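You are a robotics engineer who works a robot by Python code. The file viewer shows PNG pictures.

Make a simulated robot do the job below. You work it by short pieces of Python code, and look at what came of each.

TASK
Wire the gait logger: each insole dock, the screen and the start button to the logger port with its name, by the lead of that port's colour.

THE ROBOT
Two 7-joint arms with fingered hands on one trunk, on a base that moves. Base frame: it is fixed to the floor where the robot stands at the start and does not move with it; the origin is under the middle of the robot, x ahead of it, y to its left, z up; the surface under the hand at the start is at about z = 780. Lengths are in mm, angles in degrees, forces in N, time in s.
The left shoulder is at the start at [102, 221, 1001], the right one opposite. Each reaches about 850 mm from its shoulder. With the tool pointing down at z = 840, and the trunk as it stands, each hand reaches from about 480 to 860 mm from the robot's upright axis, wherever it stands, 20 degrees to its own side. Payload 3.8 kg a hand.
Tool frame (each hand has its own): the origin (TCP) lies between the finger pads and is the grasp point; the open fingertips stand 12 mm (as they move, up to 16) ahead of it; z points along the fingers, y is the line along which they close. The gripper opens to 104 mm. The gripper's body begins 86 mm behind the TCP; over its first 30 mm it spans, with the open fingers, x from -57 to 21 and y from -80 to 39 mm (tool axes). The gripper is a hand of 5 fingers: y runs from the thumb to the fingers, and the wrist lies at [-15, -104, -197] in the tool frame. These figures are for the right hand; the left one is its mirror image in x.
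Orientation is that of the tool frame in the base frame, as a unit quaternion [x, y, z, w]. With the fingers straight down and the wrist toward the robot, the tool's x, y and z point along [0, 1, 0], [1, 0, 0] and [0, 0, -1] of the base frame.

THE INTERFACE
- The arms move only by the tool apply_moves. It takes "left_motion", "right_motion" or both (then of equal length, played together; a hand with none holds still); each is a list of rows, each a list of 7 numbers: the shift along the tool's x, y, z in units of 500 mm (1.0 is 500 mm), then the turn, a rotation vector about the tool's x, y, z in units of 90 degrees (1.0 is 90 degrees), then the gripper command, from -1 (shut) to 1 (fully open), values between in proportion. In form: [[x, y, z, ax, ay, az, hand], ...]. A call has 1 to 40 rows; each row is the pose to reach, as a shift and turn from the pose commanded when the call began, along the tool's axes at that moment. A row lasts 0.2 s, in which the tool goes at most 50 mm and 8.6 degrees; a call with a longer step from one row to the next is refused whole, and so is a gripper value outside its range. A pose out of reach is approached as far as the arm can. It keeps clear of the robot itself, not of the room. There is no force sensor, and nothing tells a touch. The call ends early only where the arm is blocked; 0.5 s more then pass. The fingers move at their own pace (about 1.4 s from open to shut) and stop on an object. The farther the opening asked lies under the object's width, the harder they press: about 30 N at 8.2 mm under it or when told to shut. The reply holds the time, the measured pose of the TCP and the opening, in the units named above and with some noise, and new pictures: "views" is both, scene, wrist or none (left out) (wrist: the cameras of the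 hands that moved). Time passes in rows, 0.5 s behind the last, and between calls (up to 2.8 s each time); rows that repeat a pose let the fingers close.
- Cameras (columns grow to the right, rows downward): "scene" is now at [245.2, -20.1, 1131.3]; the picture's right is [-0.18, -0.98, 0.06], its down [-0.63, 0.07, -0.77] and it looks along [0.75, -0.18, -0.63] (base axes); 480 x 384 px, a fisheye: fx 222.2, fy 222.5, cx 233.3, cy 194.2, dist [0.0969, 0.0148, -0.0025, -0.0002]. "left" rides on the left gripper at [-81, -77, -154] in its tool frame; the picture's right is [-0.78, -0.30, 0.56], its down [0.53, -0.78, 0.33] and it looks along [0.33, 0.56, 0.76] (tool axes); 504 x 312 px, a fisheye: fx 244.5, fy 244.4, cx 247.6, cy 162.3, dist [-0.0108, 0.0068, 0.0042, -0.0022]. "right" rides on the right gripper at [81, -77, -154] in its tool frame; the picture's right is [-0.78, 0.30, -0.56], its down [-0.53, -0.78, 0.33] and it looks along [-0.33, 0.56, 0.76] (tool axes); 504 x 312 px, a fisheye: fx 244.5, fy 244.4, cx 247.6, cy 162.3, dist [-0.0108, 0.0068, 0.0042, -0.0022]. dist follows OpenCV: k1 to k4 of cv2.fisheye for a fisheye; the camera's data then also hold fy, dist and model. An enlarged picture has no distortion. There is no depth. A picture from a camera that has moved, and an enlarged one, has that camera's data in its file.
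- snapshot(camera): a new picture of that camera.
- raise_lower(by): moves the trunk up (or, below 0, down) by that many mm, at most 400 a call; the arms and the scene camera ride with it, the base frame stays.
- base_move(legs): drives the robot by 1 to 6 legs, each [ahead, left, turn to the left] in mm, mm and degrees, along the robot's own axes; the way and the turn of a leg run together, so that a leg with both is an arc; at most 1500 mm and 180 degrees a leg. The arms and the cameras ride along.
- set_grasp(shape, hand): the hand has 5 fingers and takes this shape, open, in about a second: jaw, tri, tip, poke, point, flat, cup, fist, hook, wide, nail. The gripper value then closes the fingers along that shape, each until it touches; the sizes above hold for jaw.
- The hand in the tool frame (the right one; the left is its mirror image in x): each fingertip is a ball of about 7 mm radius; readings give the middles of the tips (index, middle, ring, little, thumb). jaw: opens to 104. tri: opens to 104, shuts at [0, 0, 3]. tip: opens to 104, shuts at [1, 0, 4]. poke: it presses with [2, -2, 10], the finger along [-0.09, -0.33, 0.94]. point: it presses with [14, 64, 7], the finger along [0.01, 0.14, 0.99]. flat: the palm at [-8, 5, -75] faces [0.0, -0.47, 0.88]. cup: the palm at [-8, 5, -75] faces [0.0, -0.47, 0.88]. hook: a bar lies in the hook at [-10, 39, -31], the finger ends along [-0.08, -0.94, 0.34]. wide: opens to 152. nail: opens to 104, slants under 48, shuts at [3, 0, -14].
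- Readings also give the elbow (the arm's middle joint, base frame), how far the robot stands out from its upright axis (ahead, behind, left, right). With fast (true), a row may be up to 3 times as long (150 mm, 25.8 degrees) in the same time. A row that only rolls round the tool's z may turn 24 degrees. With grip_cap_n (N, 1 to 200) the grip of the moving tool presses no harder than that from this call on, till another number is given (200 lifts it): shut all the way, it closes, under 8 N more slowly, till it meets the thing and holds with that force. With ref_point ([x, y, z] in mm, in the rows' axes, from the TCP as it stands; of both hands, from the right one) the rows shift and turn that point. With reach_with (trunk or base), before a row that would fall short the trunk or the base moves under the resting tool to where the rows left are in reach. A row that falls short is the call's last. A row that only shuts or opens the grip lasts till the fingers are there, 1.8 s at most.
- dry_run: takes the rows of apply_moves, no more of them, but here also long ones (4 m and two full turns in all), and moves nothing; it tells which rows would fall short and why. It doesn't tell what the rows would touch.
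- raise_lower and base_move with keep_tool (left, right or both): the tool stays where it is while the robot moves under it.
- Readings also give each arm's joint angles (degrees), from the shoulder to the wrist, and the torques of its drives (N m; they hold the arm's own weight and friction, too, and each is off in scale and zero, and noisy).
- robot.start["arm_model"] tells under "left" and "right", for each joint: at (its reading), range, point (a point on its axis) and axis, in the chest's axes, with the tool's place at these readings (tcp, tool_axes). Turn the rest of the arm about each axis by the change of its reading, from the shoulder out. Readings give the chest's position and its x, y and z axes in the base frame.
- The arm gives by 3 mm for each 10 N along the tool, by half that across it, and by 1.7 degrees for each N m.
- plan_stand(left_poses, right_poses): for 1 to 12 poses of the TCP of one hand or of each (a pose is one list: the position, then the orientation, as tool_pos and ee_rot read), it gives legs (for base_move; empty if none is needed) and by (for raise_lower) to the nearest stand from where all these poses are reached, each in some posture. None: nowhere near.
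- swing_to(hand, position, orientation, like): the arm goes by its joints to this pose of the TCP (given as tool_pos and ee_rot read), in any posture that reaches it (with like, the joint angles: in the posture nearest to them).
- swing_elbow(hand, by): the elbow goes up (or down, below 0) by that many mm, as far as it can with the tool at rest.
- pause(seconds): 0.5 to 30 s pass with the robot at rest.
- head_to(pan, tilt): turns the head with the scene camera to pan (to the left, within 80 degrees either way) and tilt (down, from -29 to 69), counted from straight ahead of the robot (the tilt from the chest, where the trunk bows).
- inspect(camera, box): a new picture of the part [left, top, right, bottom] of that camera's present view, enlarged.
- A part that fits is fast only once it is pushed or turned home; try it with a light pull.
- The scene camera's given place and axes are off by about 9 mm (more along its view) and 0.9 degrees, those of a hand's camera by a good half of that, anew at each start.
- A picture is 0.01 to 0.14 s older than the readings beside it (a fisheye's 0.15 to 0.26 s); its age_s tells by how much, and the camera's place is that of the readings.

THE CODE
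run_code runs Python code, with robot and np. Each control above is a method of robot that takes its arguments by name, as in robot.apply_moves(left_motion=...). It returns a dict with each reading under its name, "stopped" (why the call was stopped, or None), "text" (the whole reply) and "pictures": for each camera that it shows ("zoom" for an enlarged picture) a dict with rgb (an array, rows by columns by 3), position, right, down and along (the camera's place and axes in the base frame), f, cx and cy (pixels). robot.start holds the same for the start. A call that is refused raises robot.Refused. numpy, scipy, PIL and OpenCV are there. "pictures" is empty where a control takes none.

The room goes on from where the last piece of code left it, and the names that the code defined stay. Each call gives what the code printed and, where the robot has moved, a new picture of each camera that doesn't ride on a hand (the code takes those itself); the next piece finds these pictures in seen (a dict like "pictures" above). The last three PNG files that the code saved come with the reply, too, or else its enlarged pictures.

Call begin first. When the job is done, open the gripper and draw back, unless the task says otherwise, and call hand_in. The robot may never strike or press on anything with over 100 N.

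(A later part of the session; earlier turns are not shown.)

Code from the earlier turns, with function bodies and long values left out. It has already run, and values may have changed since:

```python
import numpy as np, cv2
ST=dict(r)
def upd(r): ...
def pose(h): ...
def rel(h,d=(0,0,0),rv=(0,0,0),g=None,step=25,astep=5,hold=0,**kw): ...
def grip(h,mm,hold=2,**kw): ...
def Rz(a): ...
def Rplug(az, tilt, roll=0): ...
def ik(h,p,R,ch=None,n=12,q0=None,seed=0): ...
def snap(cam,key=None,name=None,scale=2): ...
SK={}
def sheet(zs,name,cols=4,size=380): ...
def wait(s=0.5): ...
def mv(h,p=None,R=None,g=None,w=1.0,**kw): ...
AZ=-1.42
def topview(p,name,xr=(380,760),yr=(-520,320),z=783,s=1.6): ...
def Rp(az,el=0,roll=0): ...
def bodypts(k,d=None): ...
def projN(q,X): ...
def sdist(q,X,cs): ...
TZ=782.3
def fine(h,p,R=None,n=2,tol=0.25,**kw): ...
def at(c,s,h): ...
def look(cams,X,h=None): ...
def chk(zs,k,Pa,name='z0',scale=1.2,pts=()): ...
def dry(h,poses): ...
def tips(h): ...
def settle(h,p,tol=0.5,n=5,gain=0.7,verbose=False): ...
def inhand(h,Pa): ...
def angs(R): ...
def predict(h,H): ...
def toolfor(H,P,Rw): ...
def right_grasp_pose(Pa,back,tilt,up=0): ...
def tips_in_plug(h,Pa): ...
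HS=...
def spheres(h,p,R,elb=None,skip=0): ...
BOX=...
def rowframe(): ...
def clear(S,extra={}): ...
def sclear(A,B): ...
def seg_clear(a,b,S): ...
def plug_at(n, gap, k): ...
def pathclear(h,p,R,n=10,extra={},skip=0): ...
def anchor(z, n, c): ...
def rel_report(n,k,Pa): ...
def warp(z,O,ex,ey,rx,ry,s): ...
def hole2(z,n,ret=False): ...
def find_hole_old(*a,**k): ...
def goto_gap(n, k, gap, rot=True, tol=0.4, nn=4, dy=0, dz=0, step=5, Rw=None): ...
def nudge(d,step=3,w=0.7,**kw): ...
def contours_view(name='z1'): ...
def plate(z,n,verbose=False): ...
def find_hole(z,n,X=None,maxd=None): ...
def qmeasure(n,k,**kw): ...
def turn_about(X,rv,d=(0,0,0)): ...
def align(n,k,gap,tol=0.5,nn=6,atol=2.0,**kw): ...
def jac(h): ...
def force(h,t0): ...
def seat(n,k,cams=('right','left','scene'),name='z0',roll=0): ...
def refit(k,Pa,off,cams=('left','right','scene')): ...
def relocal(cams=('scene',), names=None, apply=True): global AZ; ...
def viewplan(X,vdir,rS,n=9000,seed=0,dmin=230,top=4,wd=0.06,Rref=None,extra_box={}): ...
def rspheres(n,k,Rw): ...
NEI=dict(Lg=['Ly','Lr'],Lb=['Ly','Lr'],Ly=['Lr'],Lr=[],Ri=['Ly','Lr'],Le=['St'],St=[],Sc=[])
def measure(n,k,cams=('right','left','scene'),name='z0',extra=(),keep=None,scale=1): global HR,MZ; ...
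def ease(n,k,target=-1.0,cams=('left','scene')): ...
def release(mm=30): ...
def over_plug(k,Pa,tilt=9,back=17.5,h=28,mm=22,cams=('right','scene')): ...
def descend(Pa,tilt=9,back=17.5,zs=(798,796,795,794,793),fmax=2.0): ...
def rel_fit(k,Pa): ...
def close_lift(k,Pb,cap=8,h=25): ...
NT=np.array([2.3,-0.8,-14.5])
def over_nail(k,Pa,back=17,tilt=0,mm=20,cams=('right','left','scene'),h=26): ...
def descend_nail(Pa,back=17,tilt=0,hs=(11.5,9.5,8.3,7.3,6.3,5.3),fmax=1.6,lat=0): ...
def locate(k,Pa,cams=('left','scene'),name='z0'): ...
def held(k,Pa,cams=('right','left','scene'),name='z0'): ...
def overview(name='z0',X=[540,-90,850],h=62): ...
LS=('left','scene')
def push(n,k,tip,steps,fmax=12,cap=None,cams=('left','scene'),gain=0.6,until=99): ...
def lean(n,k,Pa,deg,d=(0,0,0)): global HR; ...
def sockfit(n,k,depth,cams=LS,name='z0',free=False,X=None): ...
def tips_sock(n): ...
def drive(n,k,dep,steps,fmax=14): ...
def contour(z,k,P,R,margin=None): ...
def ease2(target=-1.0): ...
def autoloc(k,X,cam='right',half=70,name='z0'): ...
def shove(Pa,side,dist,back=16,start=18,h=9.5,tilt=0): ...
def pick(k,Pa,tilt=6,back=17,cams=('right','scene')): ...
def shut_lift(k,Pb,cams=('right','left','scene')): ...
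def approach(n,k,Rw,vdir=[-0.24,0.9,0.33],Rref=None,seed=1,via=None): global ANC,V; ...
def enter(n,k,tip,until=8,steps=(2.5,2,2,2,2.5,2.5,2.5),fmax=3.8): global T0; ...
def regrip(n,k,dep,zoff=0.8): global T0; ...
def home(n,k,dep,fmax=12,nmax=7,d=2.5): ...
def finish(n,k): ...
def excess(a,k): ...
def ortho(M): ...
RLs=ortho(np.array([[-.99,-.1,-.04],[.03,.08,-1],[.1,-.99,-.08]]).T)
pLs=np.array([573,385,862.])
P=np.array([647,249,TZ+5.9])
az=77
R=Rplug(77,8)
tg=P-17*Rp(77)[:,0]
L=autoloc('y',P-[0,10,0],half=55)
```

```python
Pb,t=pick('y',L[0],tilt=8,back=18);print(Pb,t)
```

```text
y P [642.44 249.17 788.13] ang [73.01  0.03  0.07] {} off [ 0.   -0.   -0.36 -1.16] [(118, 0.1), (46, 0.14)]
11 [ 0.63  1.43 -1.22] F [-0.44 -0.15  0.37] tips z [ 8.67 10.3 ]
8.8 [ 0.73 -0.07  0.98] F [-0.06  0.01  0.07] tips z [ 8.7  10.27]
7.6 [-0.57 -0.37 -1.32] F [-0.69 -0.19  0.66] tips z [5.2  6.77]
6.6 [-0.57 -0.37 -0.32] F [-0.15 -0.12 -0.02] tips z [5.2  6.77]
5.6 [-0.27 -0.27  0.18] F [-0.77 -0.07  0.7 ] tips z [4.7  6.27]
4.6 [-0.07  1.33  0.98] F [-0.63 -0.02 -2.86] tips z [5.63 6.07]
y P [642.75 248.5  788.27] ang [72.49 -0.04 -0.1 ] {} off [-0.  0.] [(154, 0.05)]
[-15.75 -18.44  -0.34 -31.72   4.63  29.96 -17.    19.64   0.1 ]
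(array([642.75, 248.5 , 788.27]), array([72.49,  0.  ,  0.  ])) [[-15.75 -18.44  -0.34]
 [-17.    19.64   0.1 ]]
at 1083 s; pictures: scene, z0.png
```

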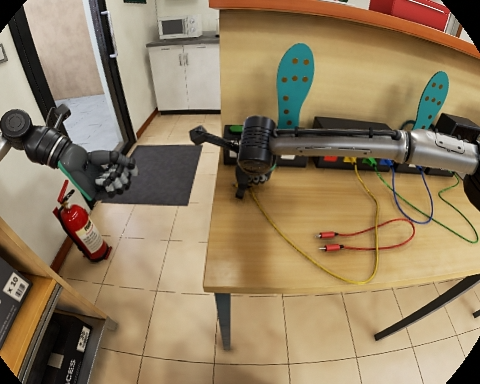

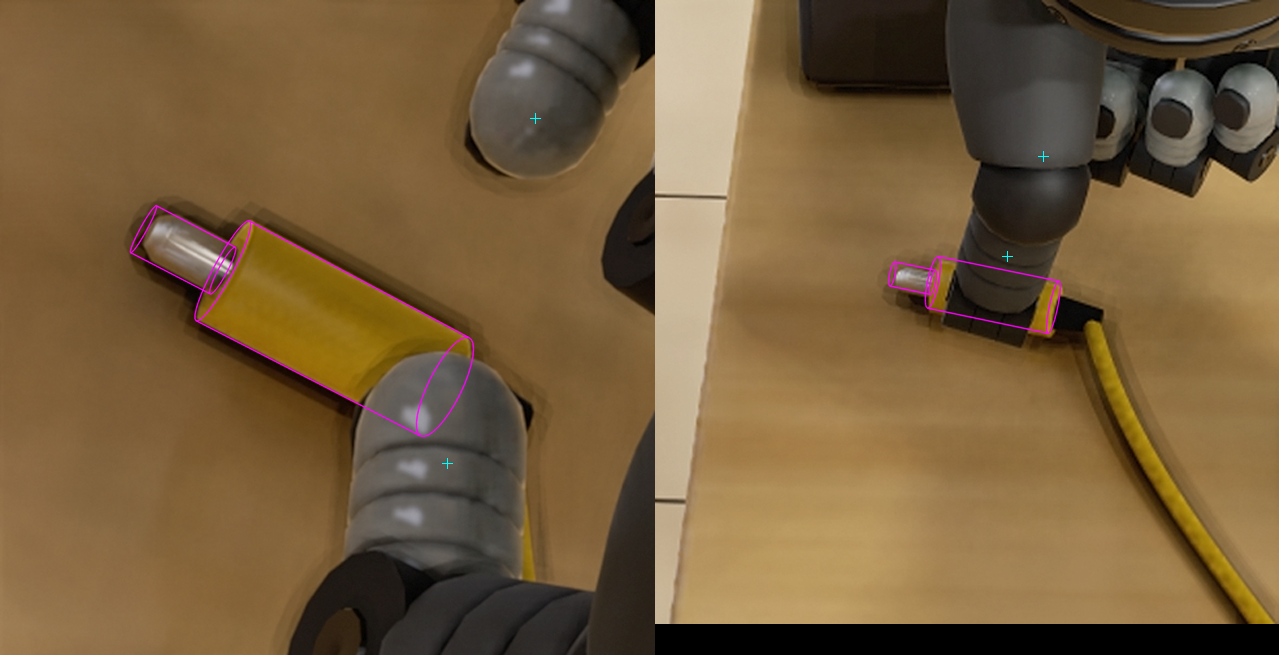

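```python
Pa,HR=shut_lift('y',Pb)
for roll in (0,15,33):
    Rst=Rp(AZ,0,roll);print('roll',roll);rS=rspheres('St','y',Rst)
```

```text
8.5 [[3.8, 10.3, -14.2], [-9.8, -3.7, -50.1], [-24.2, -7.1, -57.9], [-36.0, -7.9, -65.3], [3.4, -13.0, -15.0]]
y P [642.09 248.5  809.89] ang [73.8  -1.21  0.08] {} off [-0.    0.    1.54  1.35  0.3  -0.35] [(117, 0.06), (81, 0.05), (42, 0.09)]
1087.7 in hand [18.35 -0.14 -9.59] [ 0.55  9.   -0.09] open 6.8 [-15.48  -9.59   2.1  -16.47  12.61   3.19]
roll 0
-10 (np.float64(56.3), 'start', 0) []
50 (np.float64(99.0), 'start', 0) [(np.float64(7.238231957952323), array([ 113.72,  -10.65, -105.43,   42.51,   76.83, -107.76,  142.46]), array([ 378.18,  115.62, 1035.53]))]
roll 15
-10 (np.float64(51.0), 'wall', 2) []
50 (np.float64(102.4), 'start', 0) [(np.float64(14.045088914135434), array([ 113.37,    1.95,  -97.41,   57.11,   79.63, -100.95,  148.29]), array([ 389.07,   53.05, 1038.93]))]
roll 33
-10 (np.float64(47.9), 'insL', 2) [(np.float64(25.56237468776862), array([108.95,   2.56, -88.17,  42.29,  81.19, -89.21, 135.88]), array([ 390.19,   50.14, 1021.17]))]
50 (np.float64(74.2), 'insL', 2) [(np.float64(21.55890716098341), array([107.97,  14.6 , -86.99,  69.2 ,  80.39, -92.18, 150.44]), array([ 387.33,  -11.35, 1016.72]))]
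at 1088 s; pictures: scene, z0.png
```

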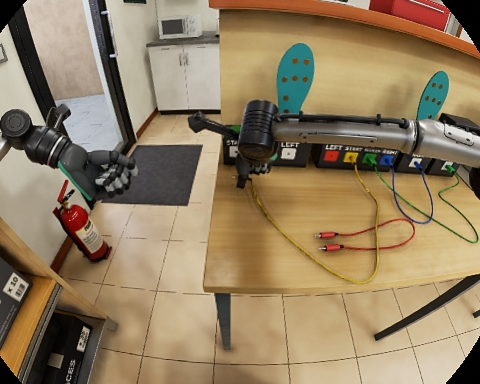

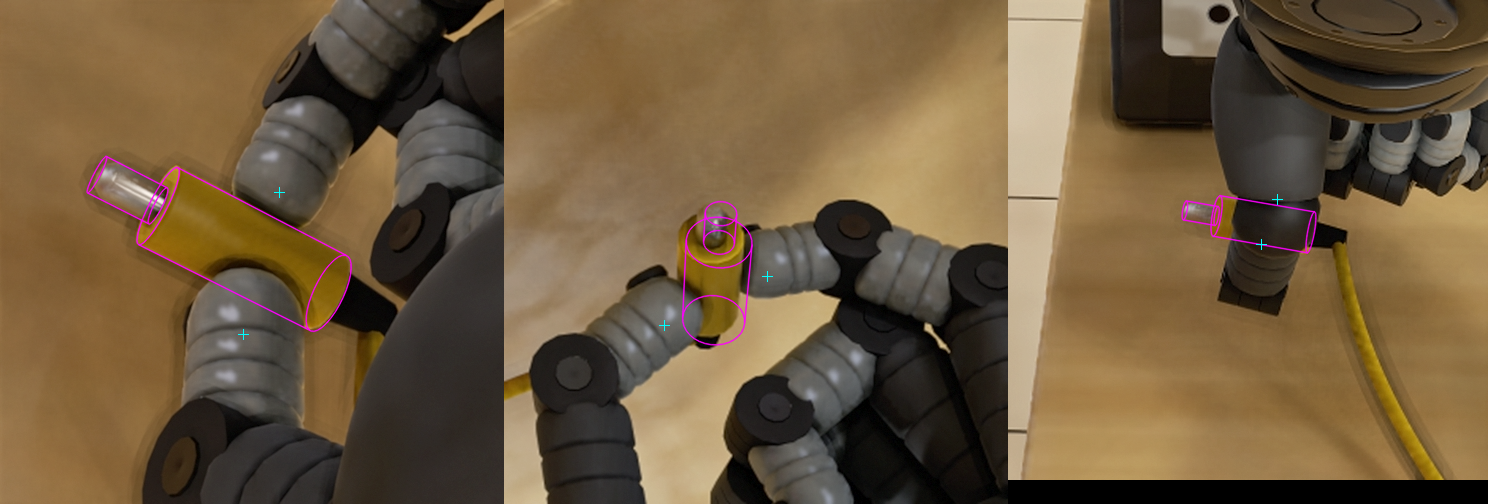

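```python
Rst=Rp(AZ,0,33)
W=[toolfor(HR,np.array([635,246,828.]),Rp(74,0,0)),toolfor(HR,np.array([635,246,830.]),Rp(37,0,18)),toolfor(HR,plug_at('St',70,'y')+[0,0,2],Rst),toolfor(HR,plug_at('St',25,'y'),Rst),toolfor(HR,plug_at('St',-12,'y'),Rst)]
dry('right',W)
lS=spheres('left',*pose('left'),ST['left_elbow'])
for p,R in W: print(p,clear(spheres('right',p,R)[2:]),sclear(spheres('right',p,R),lS))
rS=rspheres('St','y',Rst)
print(sclear(spheres('left',pLs,RLs),rS),clear(spheres('left',pLs,RLs)))
```

```text
every row is in reach
right fingertips at the last pose, as now bent (base frame): [[711.0, 238.0, 821.0], [692.0, 226.0, 861.0], [675.0, 227.0, 866.0], [663.0, 225.0, 869.0], [711.0, 256.0, 833.0]]
[630.7  229.94 815.66] (np.float64(66.2), 'start', 0) 117.12380460381593
[619.6  238.82 818.17] (np.float64(72.1), 'start', 0) 149.42820965338723
[627.98 255.77 816.51] (np.float64(70.4), 'table', 0) 142.8005262113794
[672.97 254.65 814.51] (np.float64(35.9), 'start', 0) 157.5163167479602
[709.96 253.73 814.51] (np.float64(-0.4), 'start', 0) 175.23385950016208
-10 (np.float64(47.9), 'insL', 2) [(np.float64(25.56237468776862), array([108.95,   2.56, -88.17,  42.29,  81.19, -89.21, 135.88]), array([ 390.19,   50.14, 1021.17]))]
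50 (np.float64(74.2), 'insL', 2) [(np.float64(21.55890716098341), array([107.97,  14.6 , -86.99,  69.2 ,  80.39, -92.18, 150.44]), array([ 387.33,  -11.35, 1016.72]))]
102.57065693524427 (np.float64(97.8), 'table', 0)
at 1088 s; pictures: scene
```

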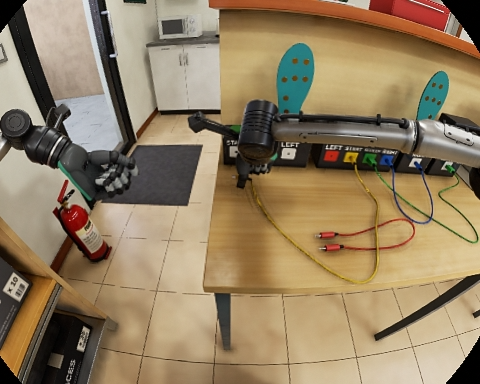

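```python
for p,R in W[:3]: mv('right',p,R,step=10,astep=4,w=0)
wait(0.7)
mv('left',pLs,RLs,step=20)
upd(robot.head_to(pan=0,tilt=22));wait(0.8)
Pa,HR=held('y',predict('right',HR))
zs=look(['right','left','scene'],SK['St']+[-35,0,0],{'right':75,'left':75,'scene':75})
sheet(zs,'z1',3,560)
```

```text
y P [644.56 249.71 828.88] ang [-0.62  1.89 28.07] {} off [-0.    0.    0.85  1.2   1.05  0.73] [(120, 0.1), (117, 0.05), (64, 0.1)]
1098.1 in hand [ 18.71  -1.24 -10.75] [-1.02  7.68  0.14] open 6.8 [-15.5   -9.66   2.13 -16.95  11.76   2.18]
at 1098 s; pictures: scene, z0.png, z1.png
```

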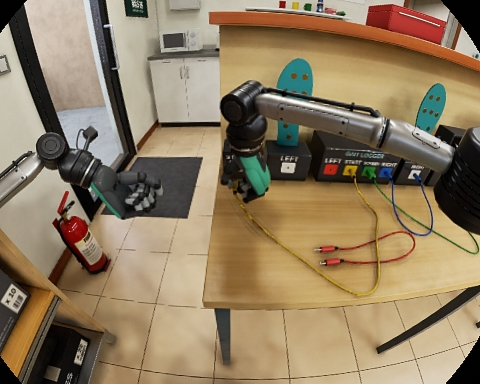

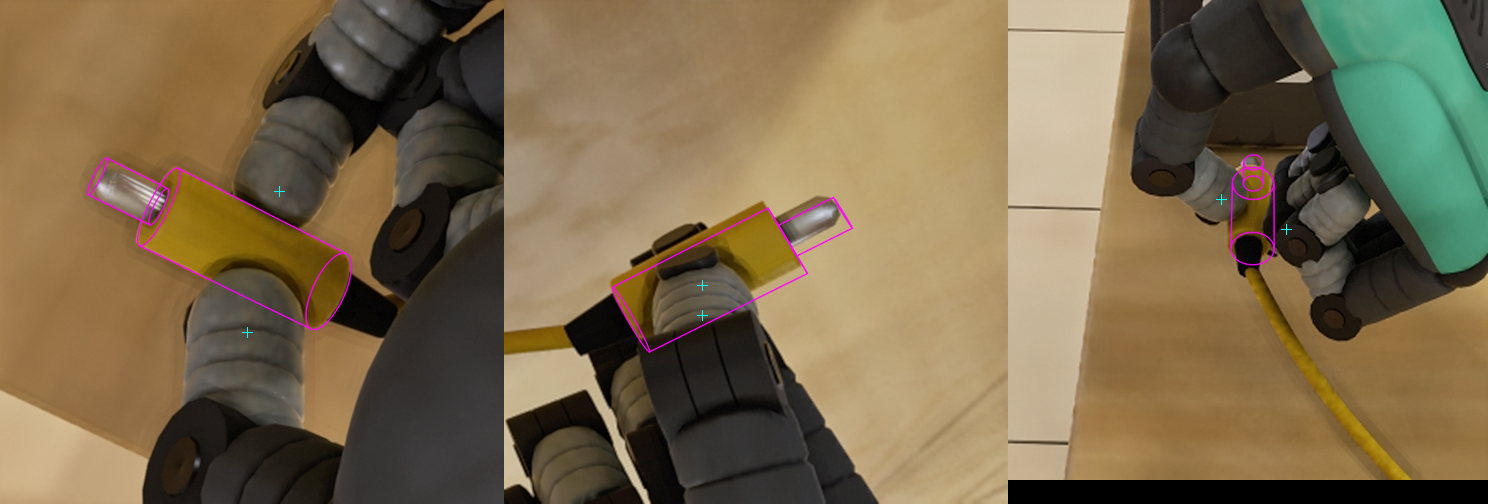

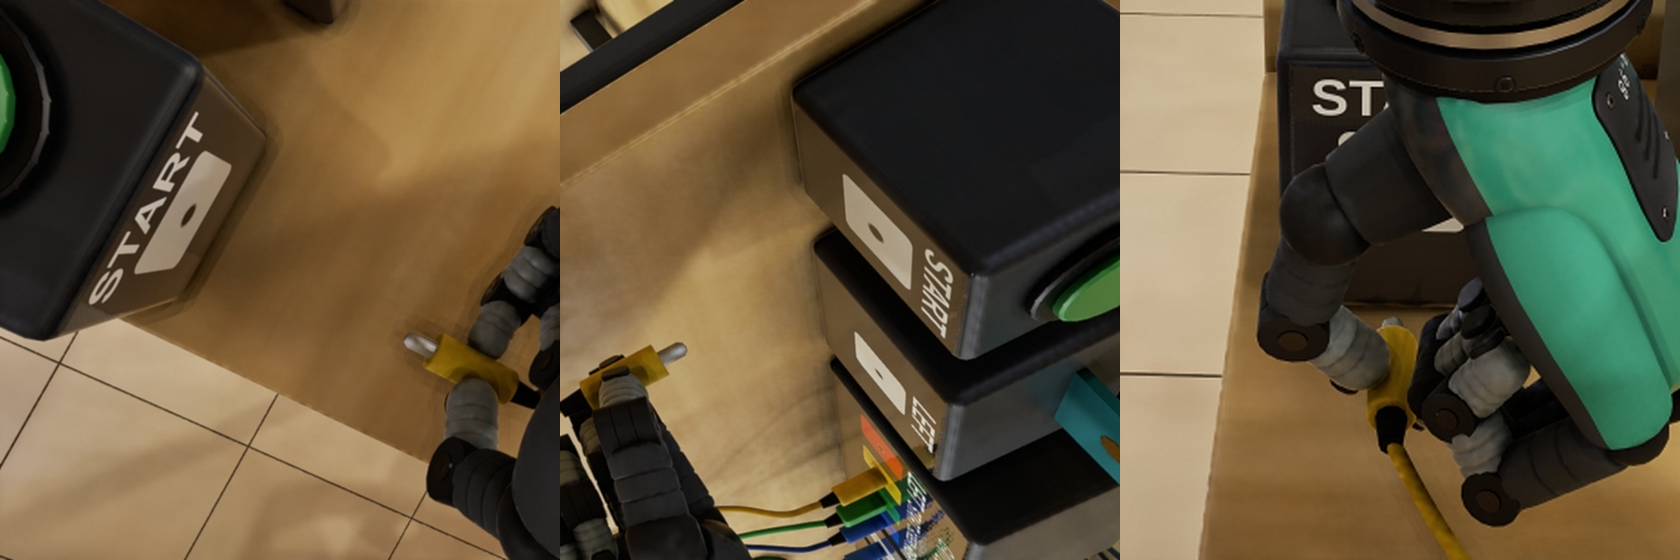

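```python
ANC={};print(NEI)
p,R=toolfor(HR,plug_at('St',30,'y'),Rp(AZ,0,predict('right',HR)[1][2]))
mv('right',p,R,step=6,astep=2)
Pa,tip=measure('St','y')
```

```text
{'Lg': ['Ly', 'Lr'], 'Lb': ['Ly', 'Lr'], 'Ly': ['Lr'], 'Lr': [], 'Ri': [], 'Le': ['St'], 'St': [], 'Sc': []}
   right no hole
   left anchor [ 0.64 -0.3   1.09]
   scene anchor [-0.17 -0.43 -0.24]
y P [685.53 249.43 824.42] ang [ 1.11  2.3  32.26] {} off [ 0.74  0.07  0.02  0.   -0.05  0.02] [(110, 0.11), (127, 0.08), (63, 0.15)]
   in hand [ 18.67  -2.57 -10.67] [-4.65  7.39 -0.2 ] open 6.5
St: tip (ahead,left,up) [-28.95   1.99  -0.22] yaw,pitch,roll [ 2.53  2.3  32.26]
at 1101 s; pictures: scene, z0.png
```

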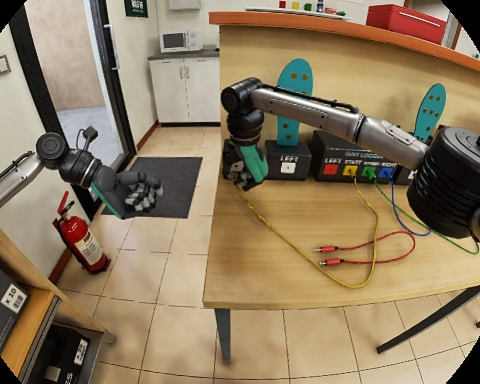

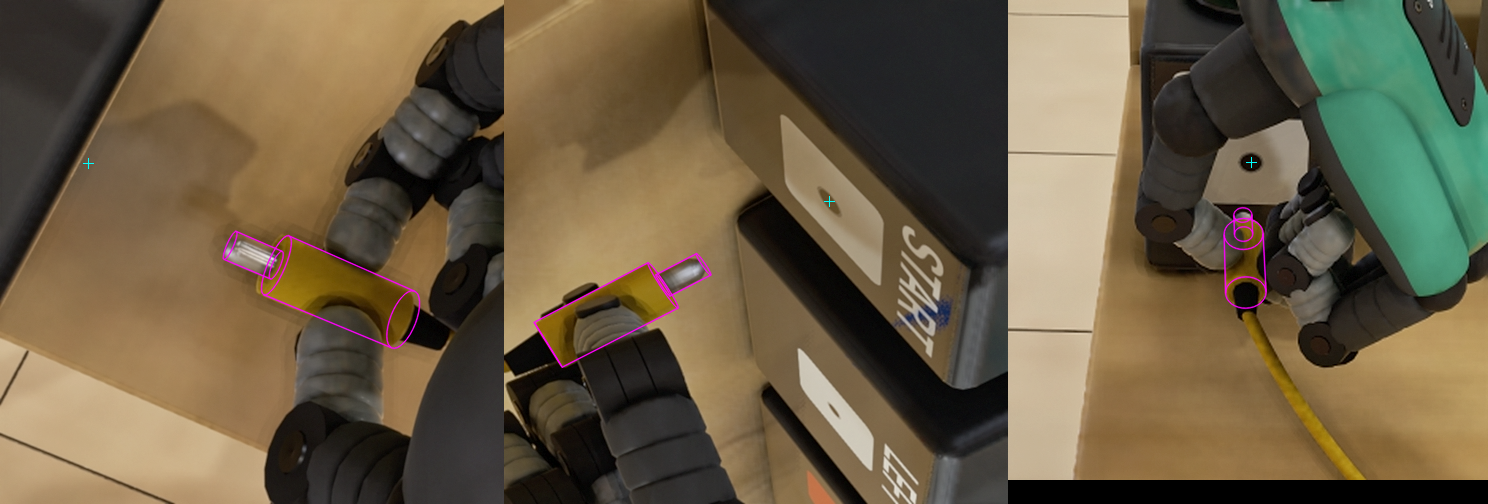

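```python
NEI['St']=['Le']
Pa,tip=align('St','y',20,tol=1.0,nn=3,atol=1.5)
Pa,tip,F=enter('St','y',tip,until=2.5,fmax=2.6,steps=(2,2,1.5,1.5,1.5))
```

```text
St: tip (ahead,left,up) [-28.95   1.93  -0.26] yaw,pitch,roll [ 2.47  2.15 32.23] | ['right:-']  [ 0.77  0.05  0.02  0.   -0.05  0.01] [(106, 0.1), (127, 0.08), (61, 0.1)] open 6.5
St: tip (ahead,left,up) [-20.42  -0.66   0.53] yaw,pitch,roll [-0.1   0.21 32.24] | ['right:-']  [-1.06 -0.67 -0.03  0.01  0.03 -0.06] [(107, 0.09), (122, 0.08), (55, 0.2)] open 6.5
nudge [11.42  0.66 -0.53] read [10.82 -0.73 -1.5 ] tq [22.31, 0.84, 6.85, -0.46, -0.26, -0.03, 0.02]
St: tip (ahead,left,up) [-9.42 -0.04 -0.74] yaw,pitch,roll [-0.97 -1.6  33.01] | []  [-0.03 -0.    0.03 -0.07] [(130, 0.09), (55, 0.19)] open 6.5
nudge [6.42 0.03 0.52] read [ 8.31 -0.19  2.8 ] tq [22.49, 0.91, 6.55, -0.71, -0.22, 0.01, 0.03]
St: tip (ahead,left,up) [-2.63 -1.34  0.29] yaw,pitch,roll [-2.01 -1.95 34.65] | []  [-0.03 -0.01  0.03 -0.09] [(136, 0.1), (51, 0.14)] open 6.5
St: tip (ahead,left,up) [-2.8   3.04  0.88] yaw,pitch,roll [ 1.75  0.08 35.45] | []  [-0.15 -0.08  0.15 -0.49] [(136, 0.16), (68, 0.19)] open 6.5
St: tip (ahead,left,up) [-2.55 -2.06 -1.03] yaw,pitch,roll [ 1.3   0.24 35.74] | []  [-0.07 -0.03  0.05 -0.22] [(138, 0.13), (69, 0.12)] open 6.5
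St: tip (ahead,left,up) [-2.25 -0.86 -0.63] yaw,pitch,roll [ 1.18  0.02 35.48] | []  [-0.05 -0.03  0.05 -0.17] [(139, 0.13), (64, 0.17)] open 6.5
St: tip (ahead,left,up) [-2.53  0.47  0.62] yaw,pitch,roll [ 1.65  0.67 35.47] | []  [-0.06 -0.03  0.07 -0.19] [(139, 0.12), (69, 0.14)] open 6.5
St: tip (ahead,left,up) [-3.19  2.84  1.82] yaw,pitch,roll [ 1.97  0.94 35.45] | []  [-0.16 -0.08  0.16 -0.52] [(121, 0.12), (71, 0.09)] open 7.1
St: tip (ahead,left,up) [-1.69 -2.72 -1.02] yaw,pitch,roll [ 2.    1.08 35.77] | []  [-0.05 -0.02  0.04 -0.14] [(120, 0.11), (76, 0.13)] open 6.8
at 1115 s; pictures: scene, z0.png
```

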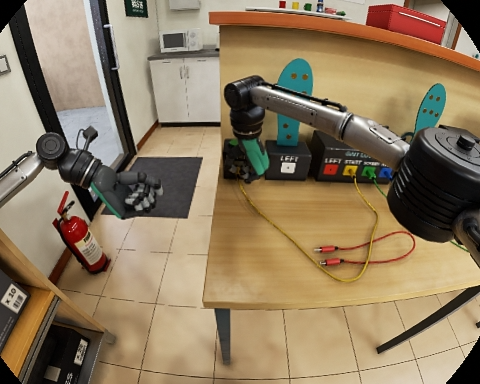

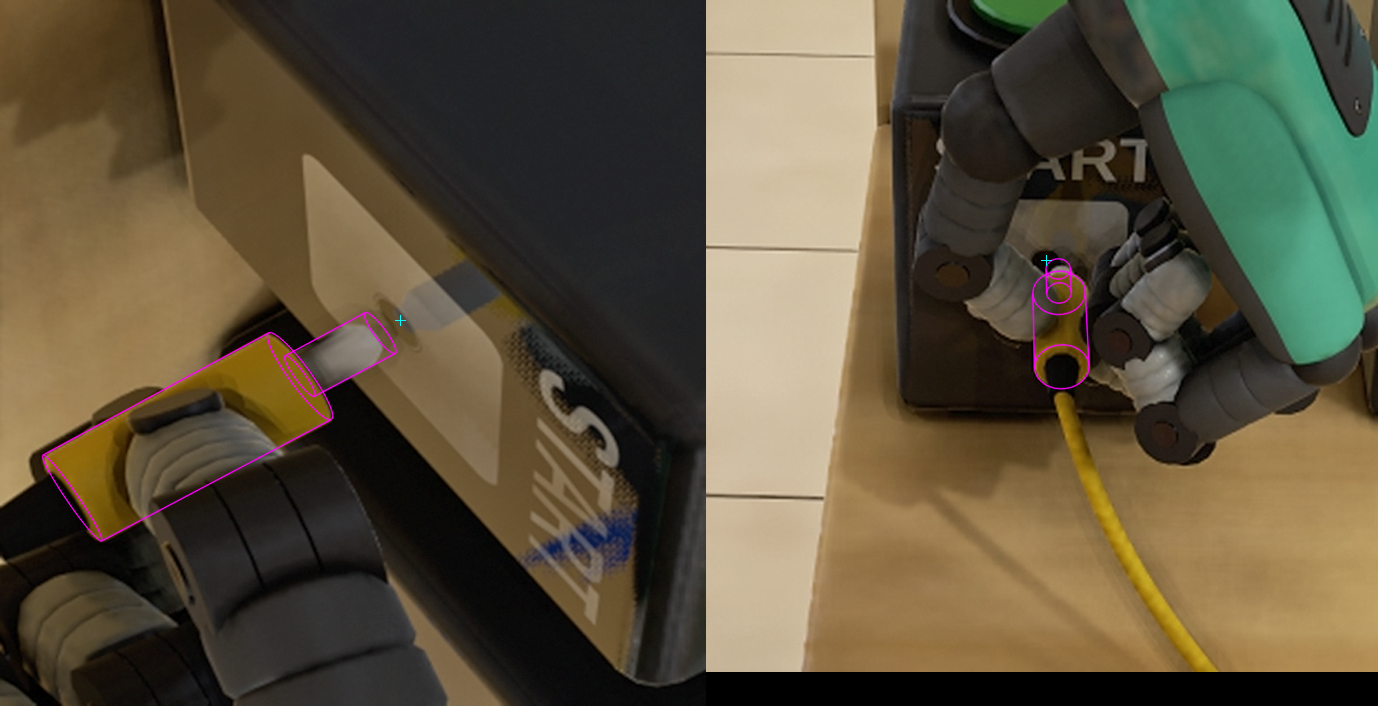

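```python
def fine(n,k,gap=2.0,tol=0.8,nn=10,gain=0.35,mx=0.9,cams=LS):
    for i in range(nn+1):
        Pa,tip=qmeasure(n,k,cams=cams,scale=1.4)
        if np.hypot(*tip[1:])<tol or i==nn: break
        d=np.clip(np.array([(-gap-tip[0])*0.3,-tip[1]*gain,-tip[2]*gain]),-mx,mx)
        rel('right',Rz(AZ)@d,step=0.5);wait(0.7)
    return Pa,tip
Pa,tip=fine('St','y')
```

```text
St: tip (ahead,left,up) [-1.7  -2.72 -0.98] yaw,pitch,roll [ 1.96  1.09 37.22] | []  [-0.05 -0.02  0.04 -0.17] [(122, 0.11), (77, 0.14)] open 6.8
St: tip (ahead,left,up) [-1.93 -3.05 -1.34] yaw,pitch,roll [ 0.74 -0.11 37.01] | []  [-0.07 -0.04  0.07 -0.24] [(138, 0.1), (72, 0.12)] open 6.7
St: tip (ahead,left,up) [-1.96 -2.26 -0.98] yaw,pitch,roll [ 0.69  0.03 39.06] | []  [-0.08 -0.04  0.08 -0.28] [(136, 0.12), (72, 0.15)] open 6.7
St: tip (ahead,left,up) [-1.73 -0.41 -0.05] yaw,pitch,roll [ 1.74  0.68 37.91] | []  [-0.03 -0.01  0.03 -0.09] [(136, 0.12), (73, 0.18)] open 6.7
at 1119 s; pictures: scene, z0.png
```

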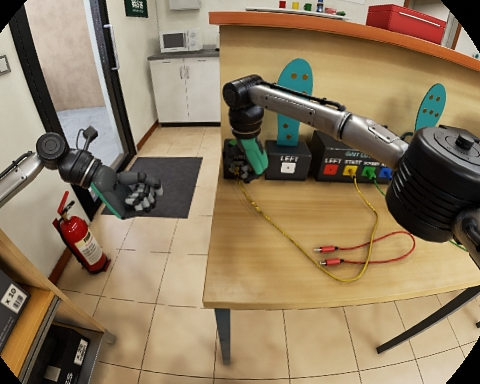

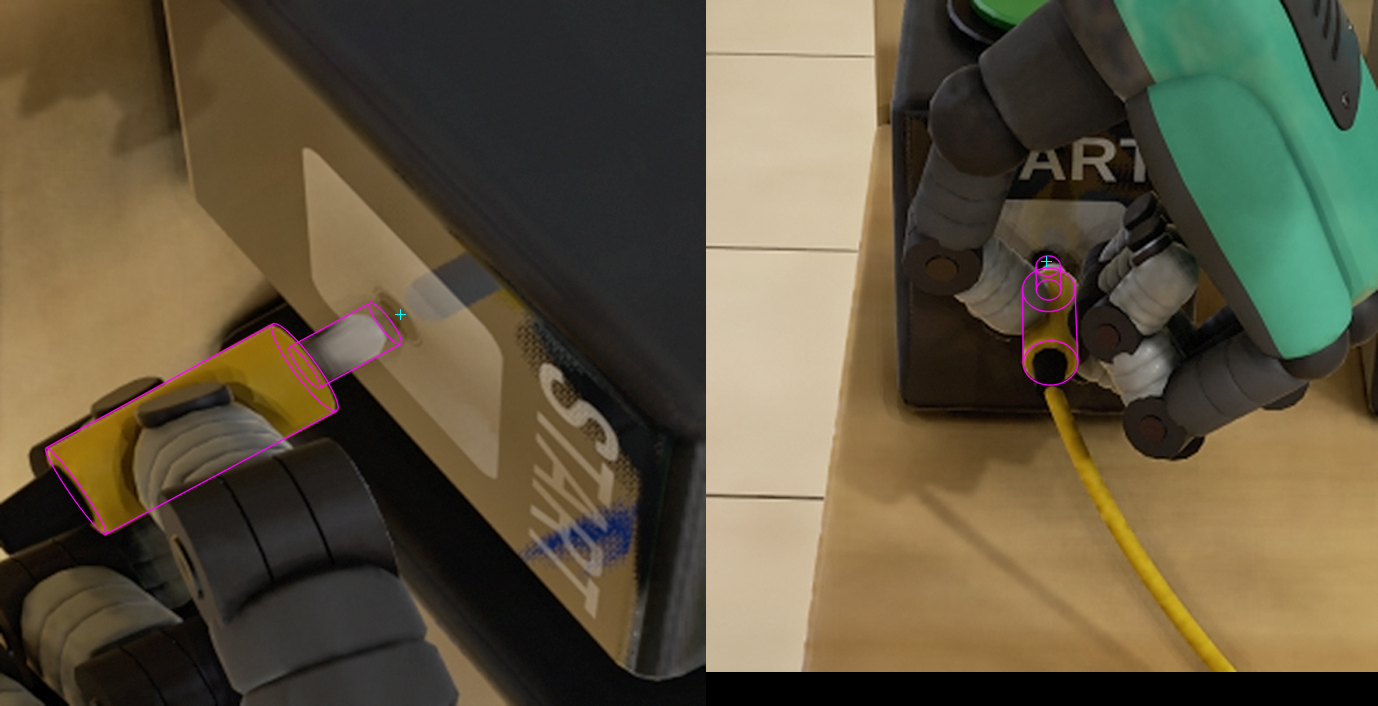

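```python
T0=np.array(ST['right_joint torques'])
Pa,tip,F=push('St','y',tip,(1.5,1.5,1.5,1.5,1.5),fmax=2.4,gain=0.3,until=3)
```

```text
St: tip (ahead,left,up) [ 0.27 -0.23 -0.1 ] yaw,pitch,roll [ 2.07  0.56 37.65] | []  [-0.07 -0.03  0.04 -0.26] [(137, 0.11), (73, 0.15)] open 6.7
    F [0.16 0.11 0.17] tips [-17.51 -10.02   4.32 -16.96  11.97   3.13]
St: tip (ahead,left,up) [0.98 1.15 0.68] yaw,pitch,roll [ 3.73  2.38 38.82] | []  [-0.02 -0.    0.01 -0.07] [(138, 0.12), (63, 0.13)] open 6.7
    F [ 1.07 -0.68  0.16] tips [-17.43 -10.48   2.54 -16.46  11.18   0.91]
St: tip (ahead,left,up) [1.43 1.32 0.87] yaw,pitch,roll [ 6.25  3.31 39.52] | []  [-0.07 -0.03  0.07 -0.22] [(140, 0.05), (60, 0.18)] open 7.6
    F [ 1.41 -0.46 -0.12] tips [-17.06 -11.24   2.65 -14.98  10.41   2.47]
at 1123 s; pictures: scene, z0.png
```

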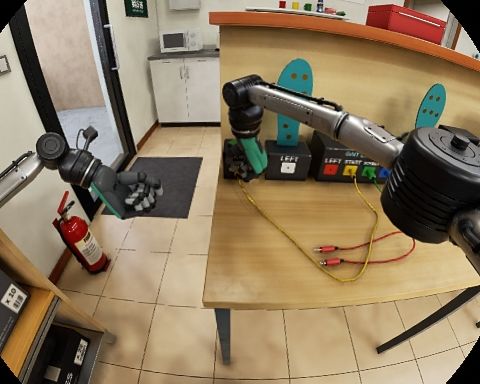

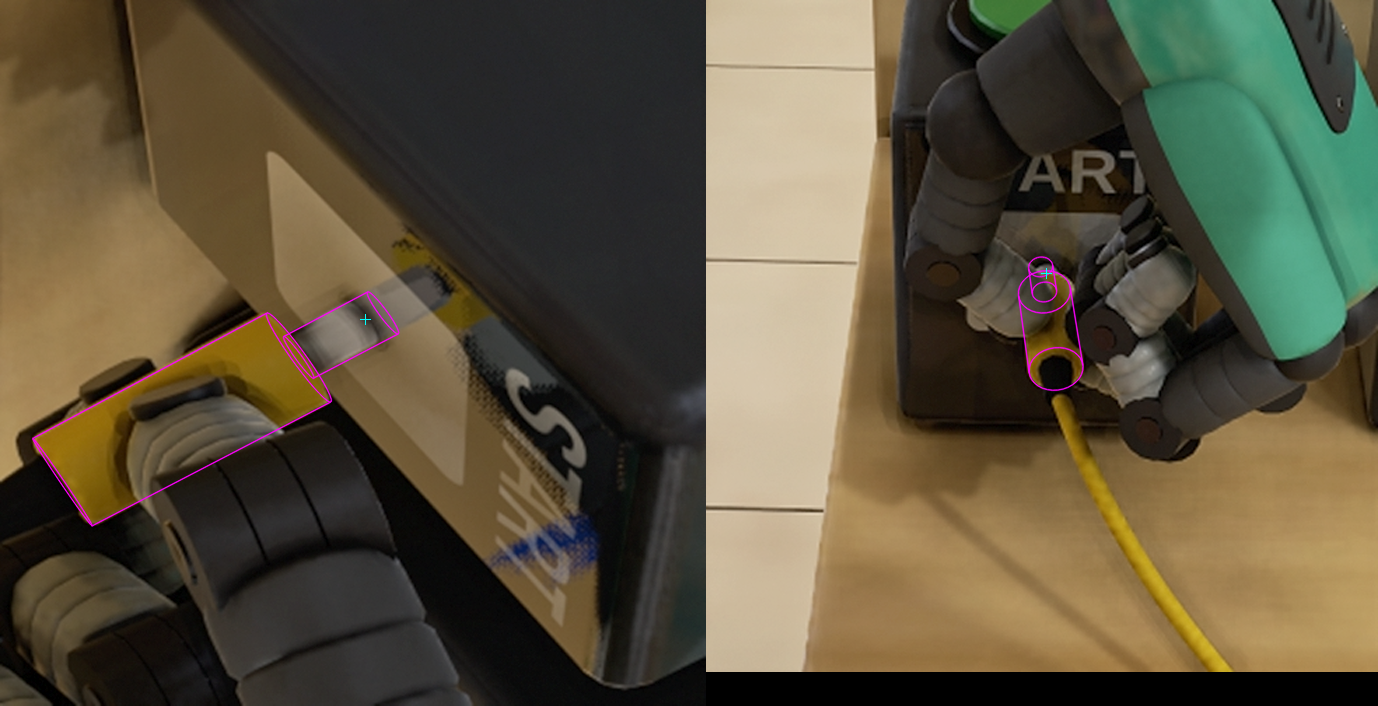

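```python
Pa,dep=sockfit('St','y',2.0,cams=('right','left','scene'));print(tips_sock('St'),force('right',T0))
zs=look(['left','scene'],SK['St']+[-12,0,0],{'left':28,'scene':28})
sheet(zs,'z1',2,640)
```

```text
St depth 1.73 of 9.5, yaw 4.6 pitch 2.4 [94, 139, 54] [1.0, 0.15, 0.15]
[[-23.5  -11.84  -5.77]
 [-24.05   5.03   7.97]] [ 1.41 -0.46 -0.12]
at 1123 s; pictures: z0.png, z1.png
```

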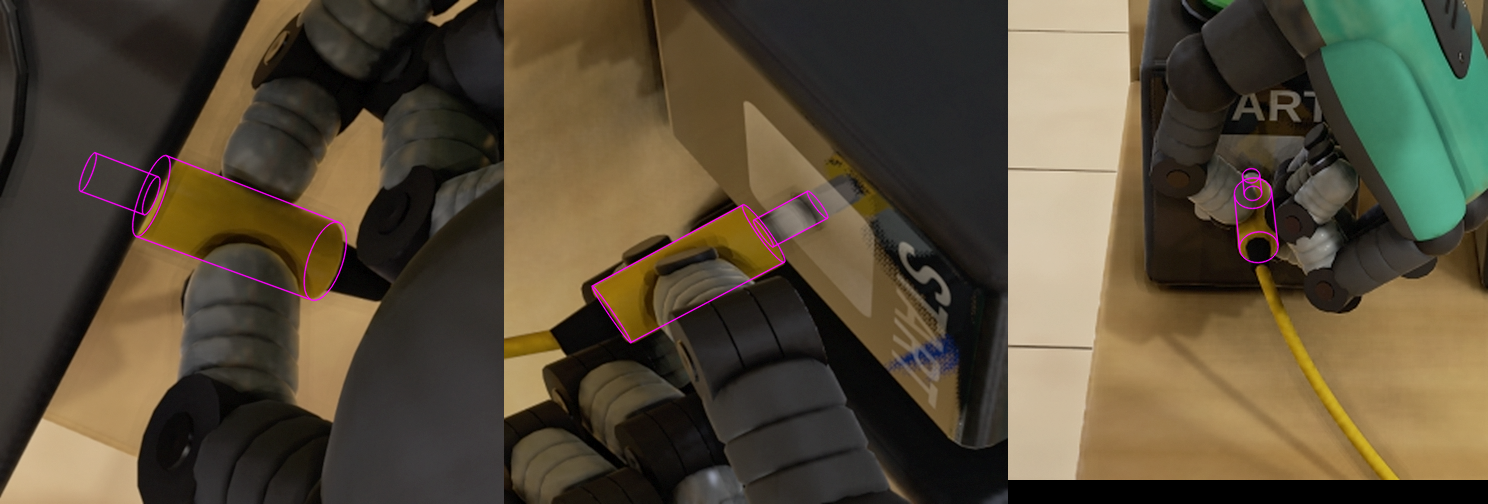

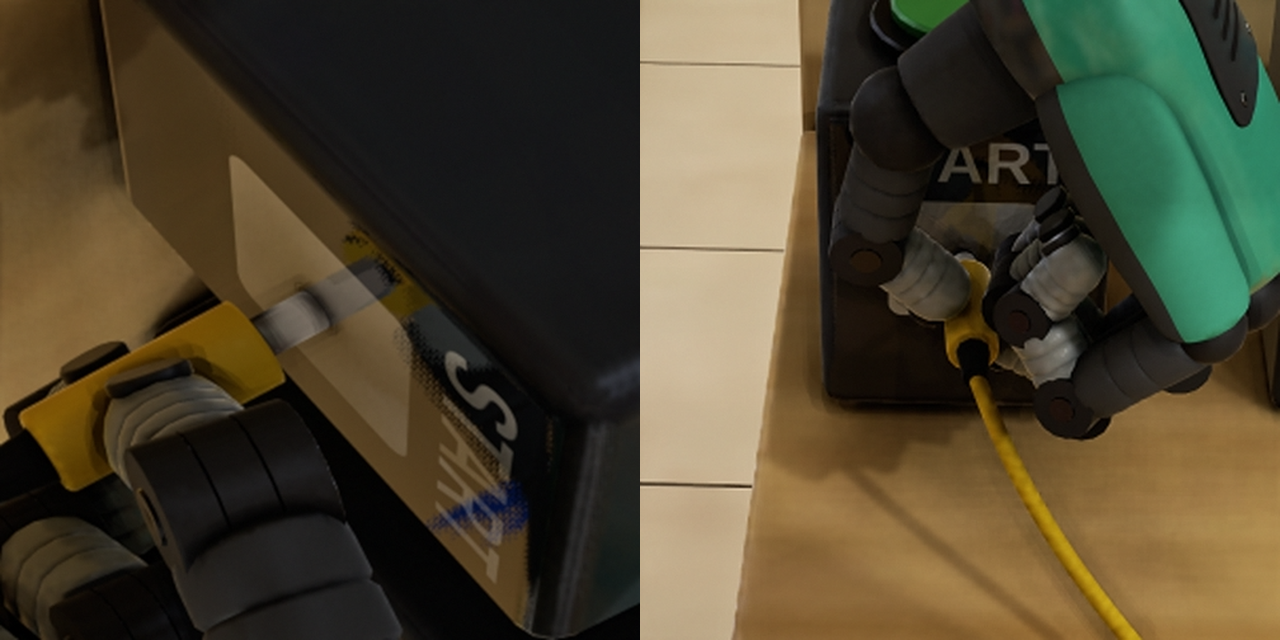

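```python
def steer(n,k,dep,Pa,steps,fmax=3.0,until=99,cams=LS,arm=25,gain=0.45):
    for d in steps:
        a=np.radians(Pa[1][:2]-[AZ,0]);lat=np.clip(a*arm*gain,-0.9,0.9)
        dd=d if np.abs(np.degrees(a)).max()<4 else 0.2
        rel('right',Rz(AZ)@np.r_[dd,lat],step=0.7);wait(0.7)
        Pa,dep=sockfit(n,k,dep+0.4,cams=cams);F=force('right',T0);print('    F',F,'open',ST['right_opening'],tips_sock(n).ravel())
        if F[0]>fmax or dep>until: break
    return Pa,dep
print(Rp(0,10,0)[:,0])
Pa,dep=steer('St','y',dep,Pa,(1.2,)*5,fmax=2.5,until=4,cams=('right','left','scene'))
```

```text
[0.98 0.   0.17]
St depth 1.58 of 9.5, yaw 4.4 pitch 1.4 [95, 139, 53] [1.0, 0.15, 0.15]
    F [ 1.65 -0.27  0.24] open 7.1 [-22.82 -11.37  -5.51 -24.36   5.62   8.27]
St depth 1.80 of 9.5, yaw 1.7 pitch 0.1 [108, 138, 49] [1.0, 0.15, 0.15]
    F [1.66 0.12 0.73] open 7.1 [-22.41  -9.48  -5.04 -23.94   7.49   8.77]
St depth 2.71 of 9.5, yaw -0.5 pitch 0.8 [89, 135, 52] [1.0, 0.15, 0.15]
    F [ 3.48 -0.1   0.14] open 6.0 [-22.16  -9.08  -4.32 -22.95   7.64   8.01]
at 1127 s; pictures: scene, z0.png
```

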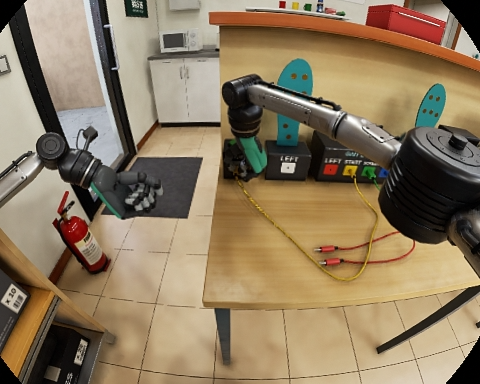

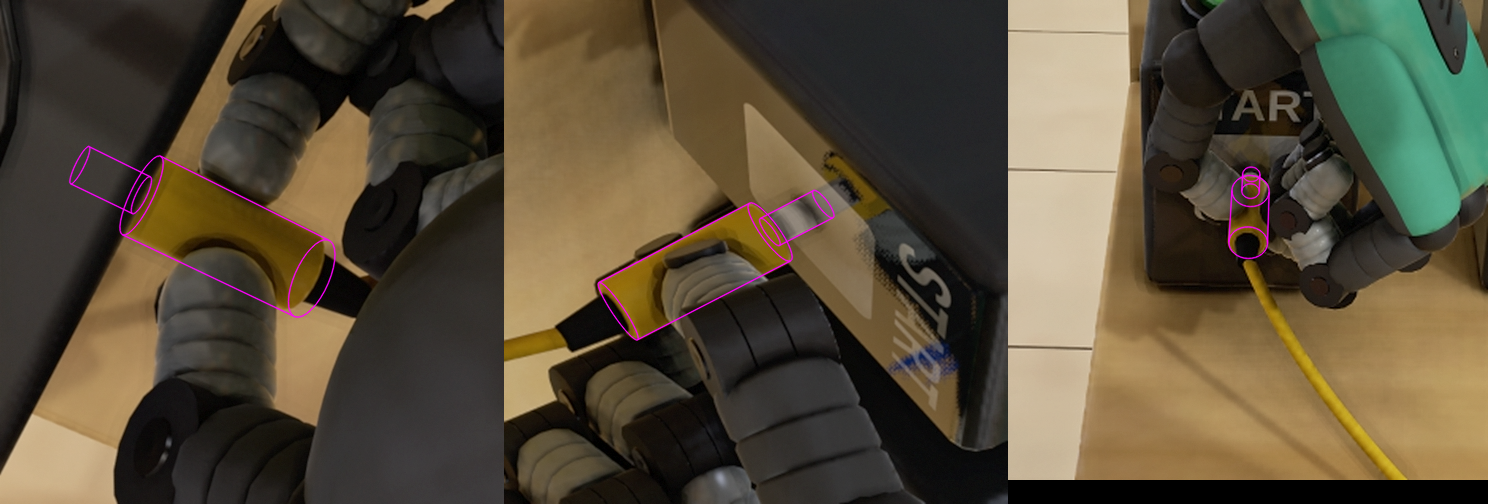

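```python
grip('right',0,hold=3,grip_cap_n=12);wait(0.5)
Pa,dep=sockfit('St','y',dep);print(force('right',T0),tips_sock('St').ravel(),ST['right_opening'])
Pa,dep=steer('St','y',dep,Pa,(1.5,)*5,fmax=7,until=5.2)
```

```text
St depth 3.24 of 9.5, yaw 4.2 pitch 2.6 [136, 18] [0.15, 0.15]
[ 3.2  -0.01  0.68] [-20.64  -9.51  -3.69 -21.77   6.85   9.56] 6.0
St depth 3.02 of 9.5, yaw 0.2 pitch 0.0 [138, 53] [0.15, 0.15]
    F [3.83 0.25 1.22] open 6.0 [-20.35  -9.1   -3.09 -22.47   7.28  10.  ]
St depth 3.68 of 9.5, yaw 2.2 pitch 0.1 [135, 52] [0.15, 0.15]
    F [3.84 0.47 1.34] open 6.0 [-19.23  -9.28  -3.7  -21.33   7.1    9.4 ]
St depth 4.36 of 9.5, yaw 2.4 pitch 1.4 [130, 13] [0.15, 0.15]
    F [5.23 0.33 1.52] open 6.0 [-18.85  -9.07  -2.89 -20.97   7.31  10.2 ]
St depth 4.87 of 9.5, yaw -4.8 pitch -0.8 [124, 25] [0.15, 0.15]
    F [7.2 0.3 1.3] open 5.4 [-20.03  -7.32  -5.78 -19.74  10.12   7.57]
at 1134 s; pictures: scene, z0.png
```

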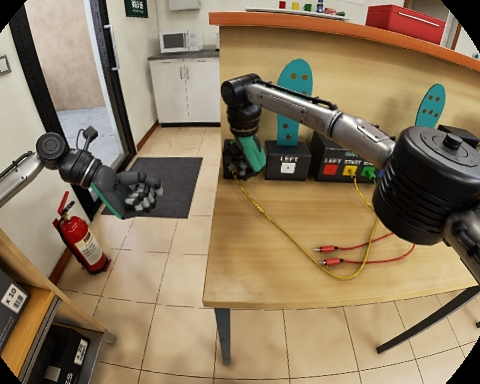

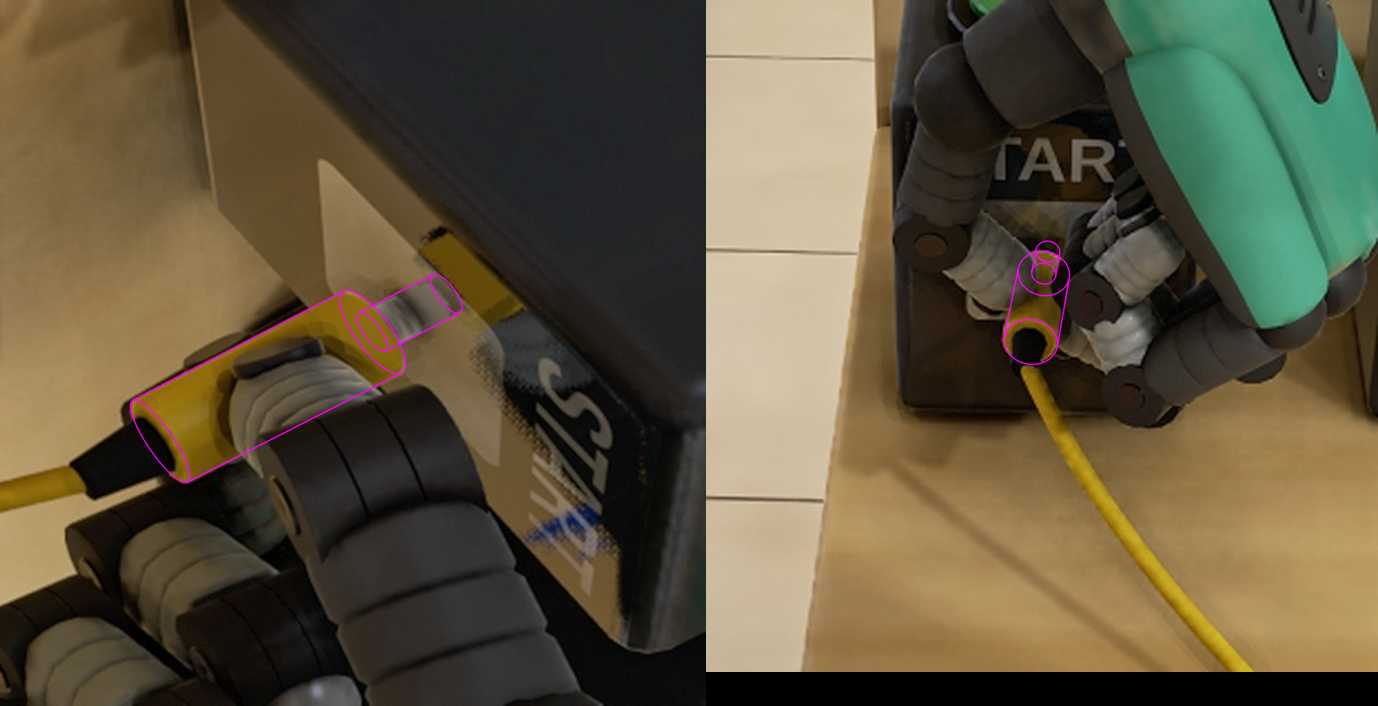

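```python
Pa,dep=steer('St','y',dep,Pa,(0.8,)*2,fmax=8.5,until=5.6,cams=('right','left','scene'))
```

```text
St depth 4.92 of 9.5, yaw -3.5 pitch -0.8 [79, 123, 58] [1.0, 0.15, 0.15]
    F [ 7.1  -0.29  0.68] open 5.4 [-17.99  -8.28  -5.26 -19.73   9.62   7.67]
St depth 5.19 of 9.5, yaw -2.5 pitch -1.6 [60, 126, 59] [1.0, 0.15, 0.15]
    F [ 8.23 -0.62  0.97] open 5.4 [-17.28  -8.86  -4.46 -19.02   9.04   8.47]
at 1137 s; pictures: scene, z0.png
```

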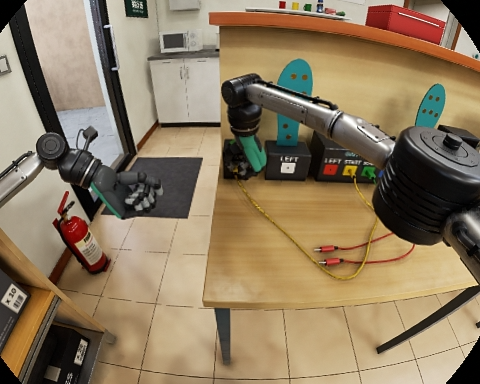

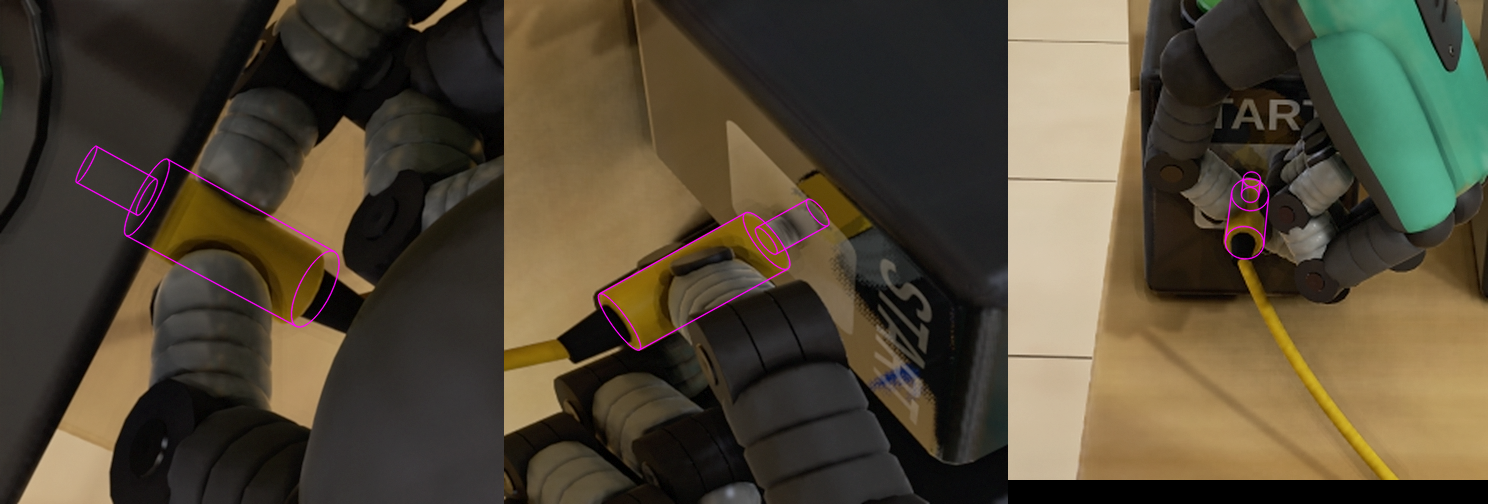

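```python
dep=regrip('St','y',dep)
zs=look(['right','left','scene'],SK['St']+[-20,0,0],{'right':40,'left':40,'scene':40})
sheet(zs,'z0',3,520)
```

```text
nudge [-3.7  0.   0. ] read [-0.56 -1.61  0.2 ] tq [22.37, 0.67, 5.72, -1.09, -0.62, 0.12, 0.09]
nudge [-20.26   3.04   0.24] read [-19.63   5.02   0.1 ] tq [21.74, 0.38, 7.39, -0.86, -0.31, -0.03, -0.02]
nudge [-0.44 -1.38  0.1 ] read [-1.39 -0.53  0.7 ] tq [21.69, 0.57, 7.37, -0.91, -0.24, 0.04, 0.02]
nudge [ 0.53 -1.01 -0.39] read [ 0.36 -2.29  0.8 ] tq [21.97, 0.76, 7.37, -0.92, -0.29, -0.01, 0.02]
St depth 5.08 of 9.5, yaw -1.4 pitch -0.4 [158, 92] [0.15, 0.15]
open 0.2 [-39.39  -4.84  -1.3  -41.63   6.61   8.2 ]
at 1149 s; pictures: scene, z1.png, z0.png
```

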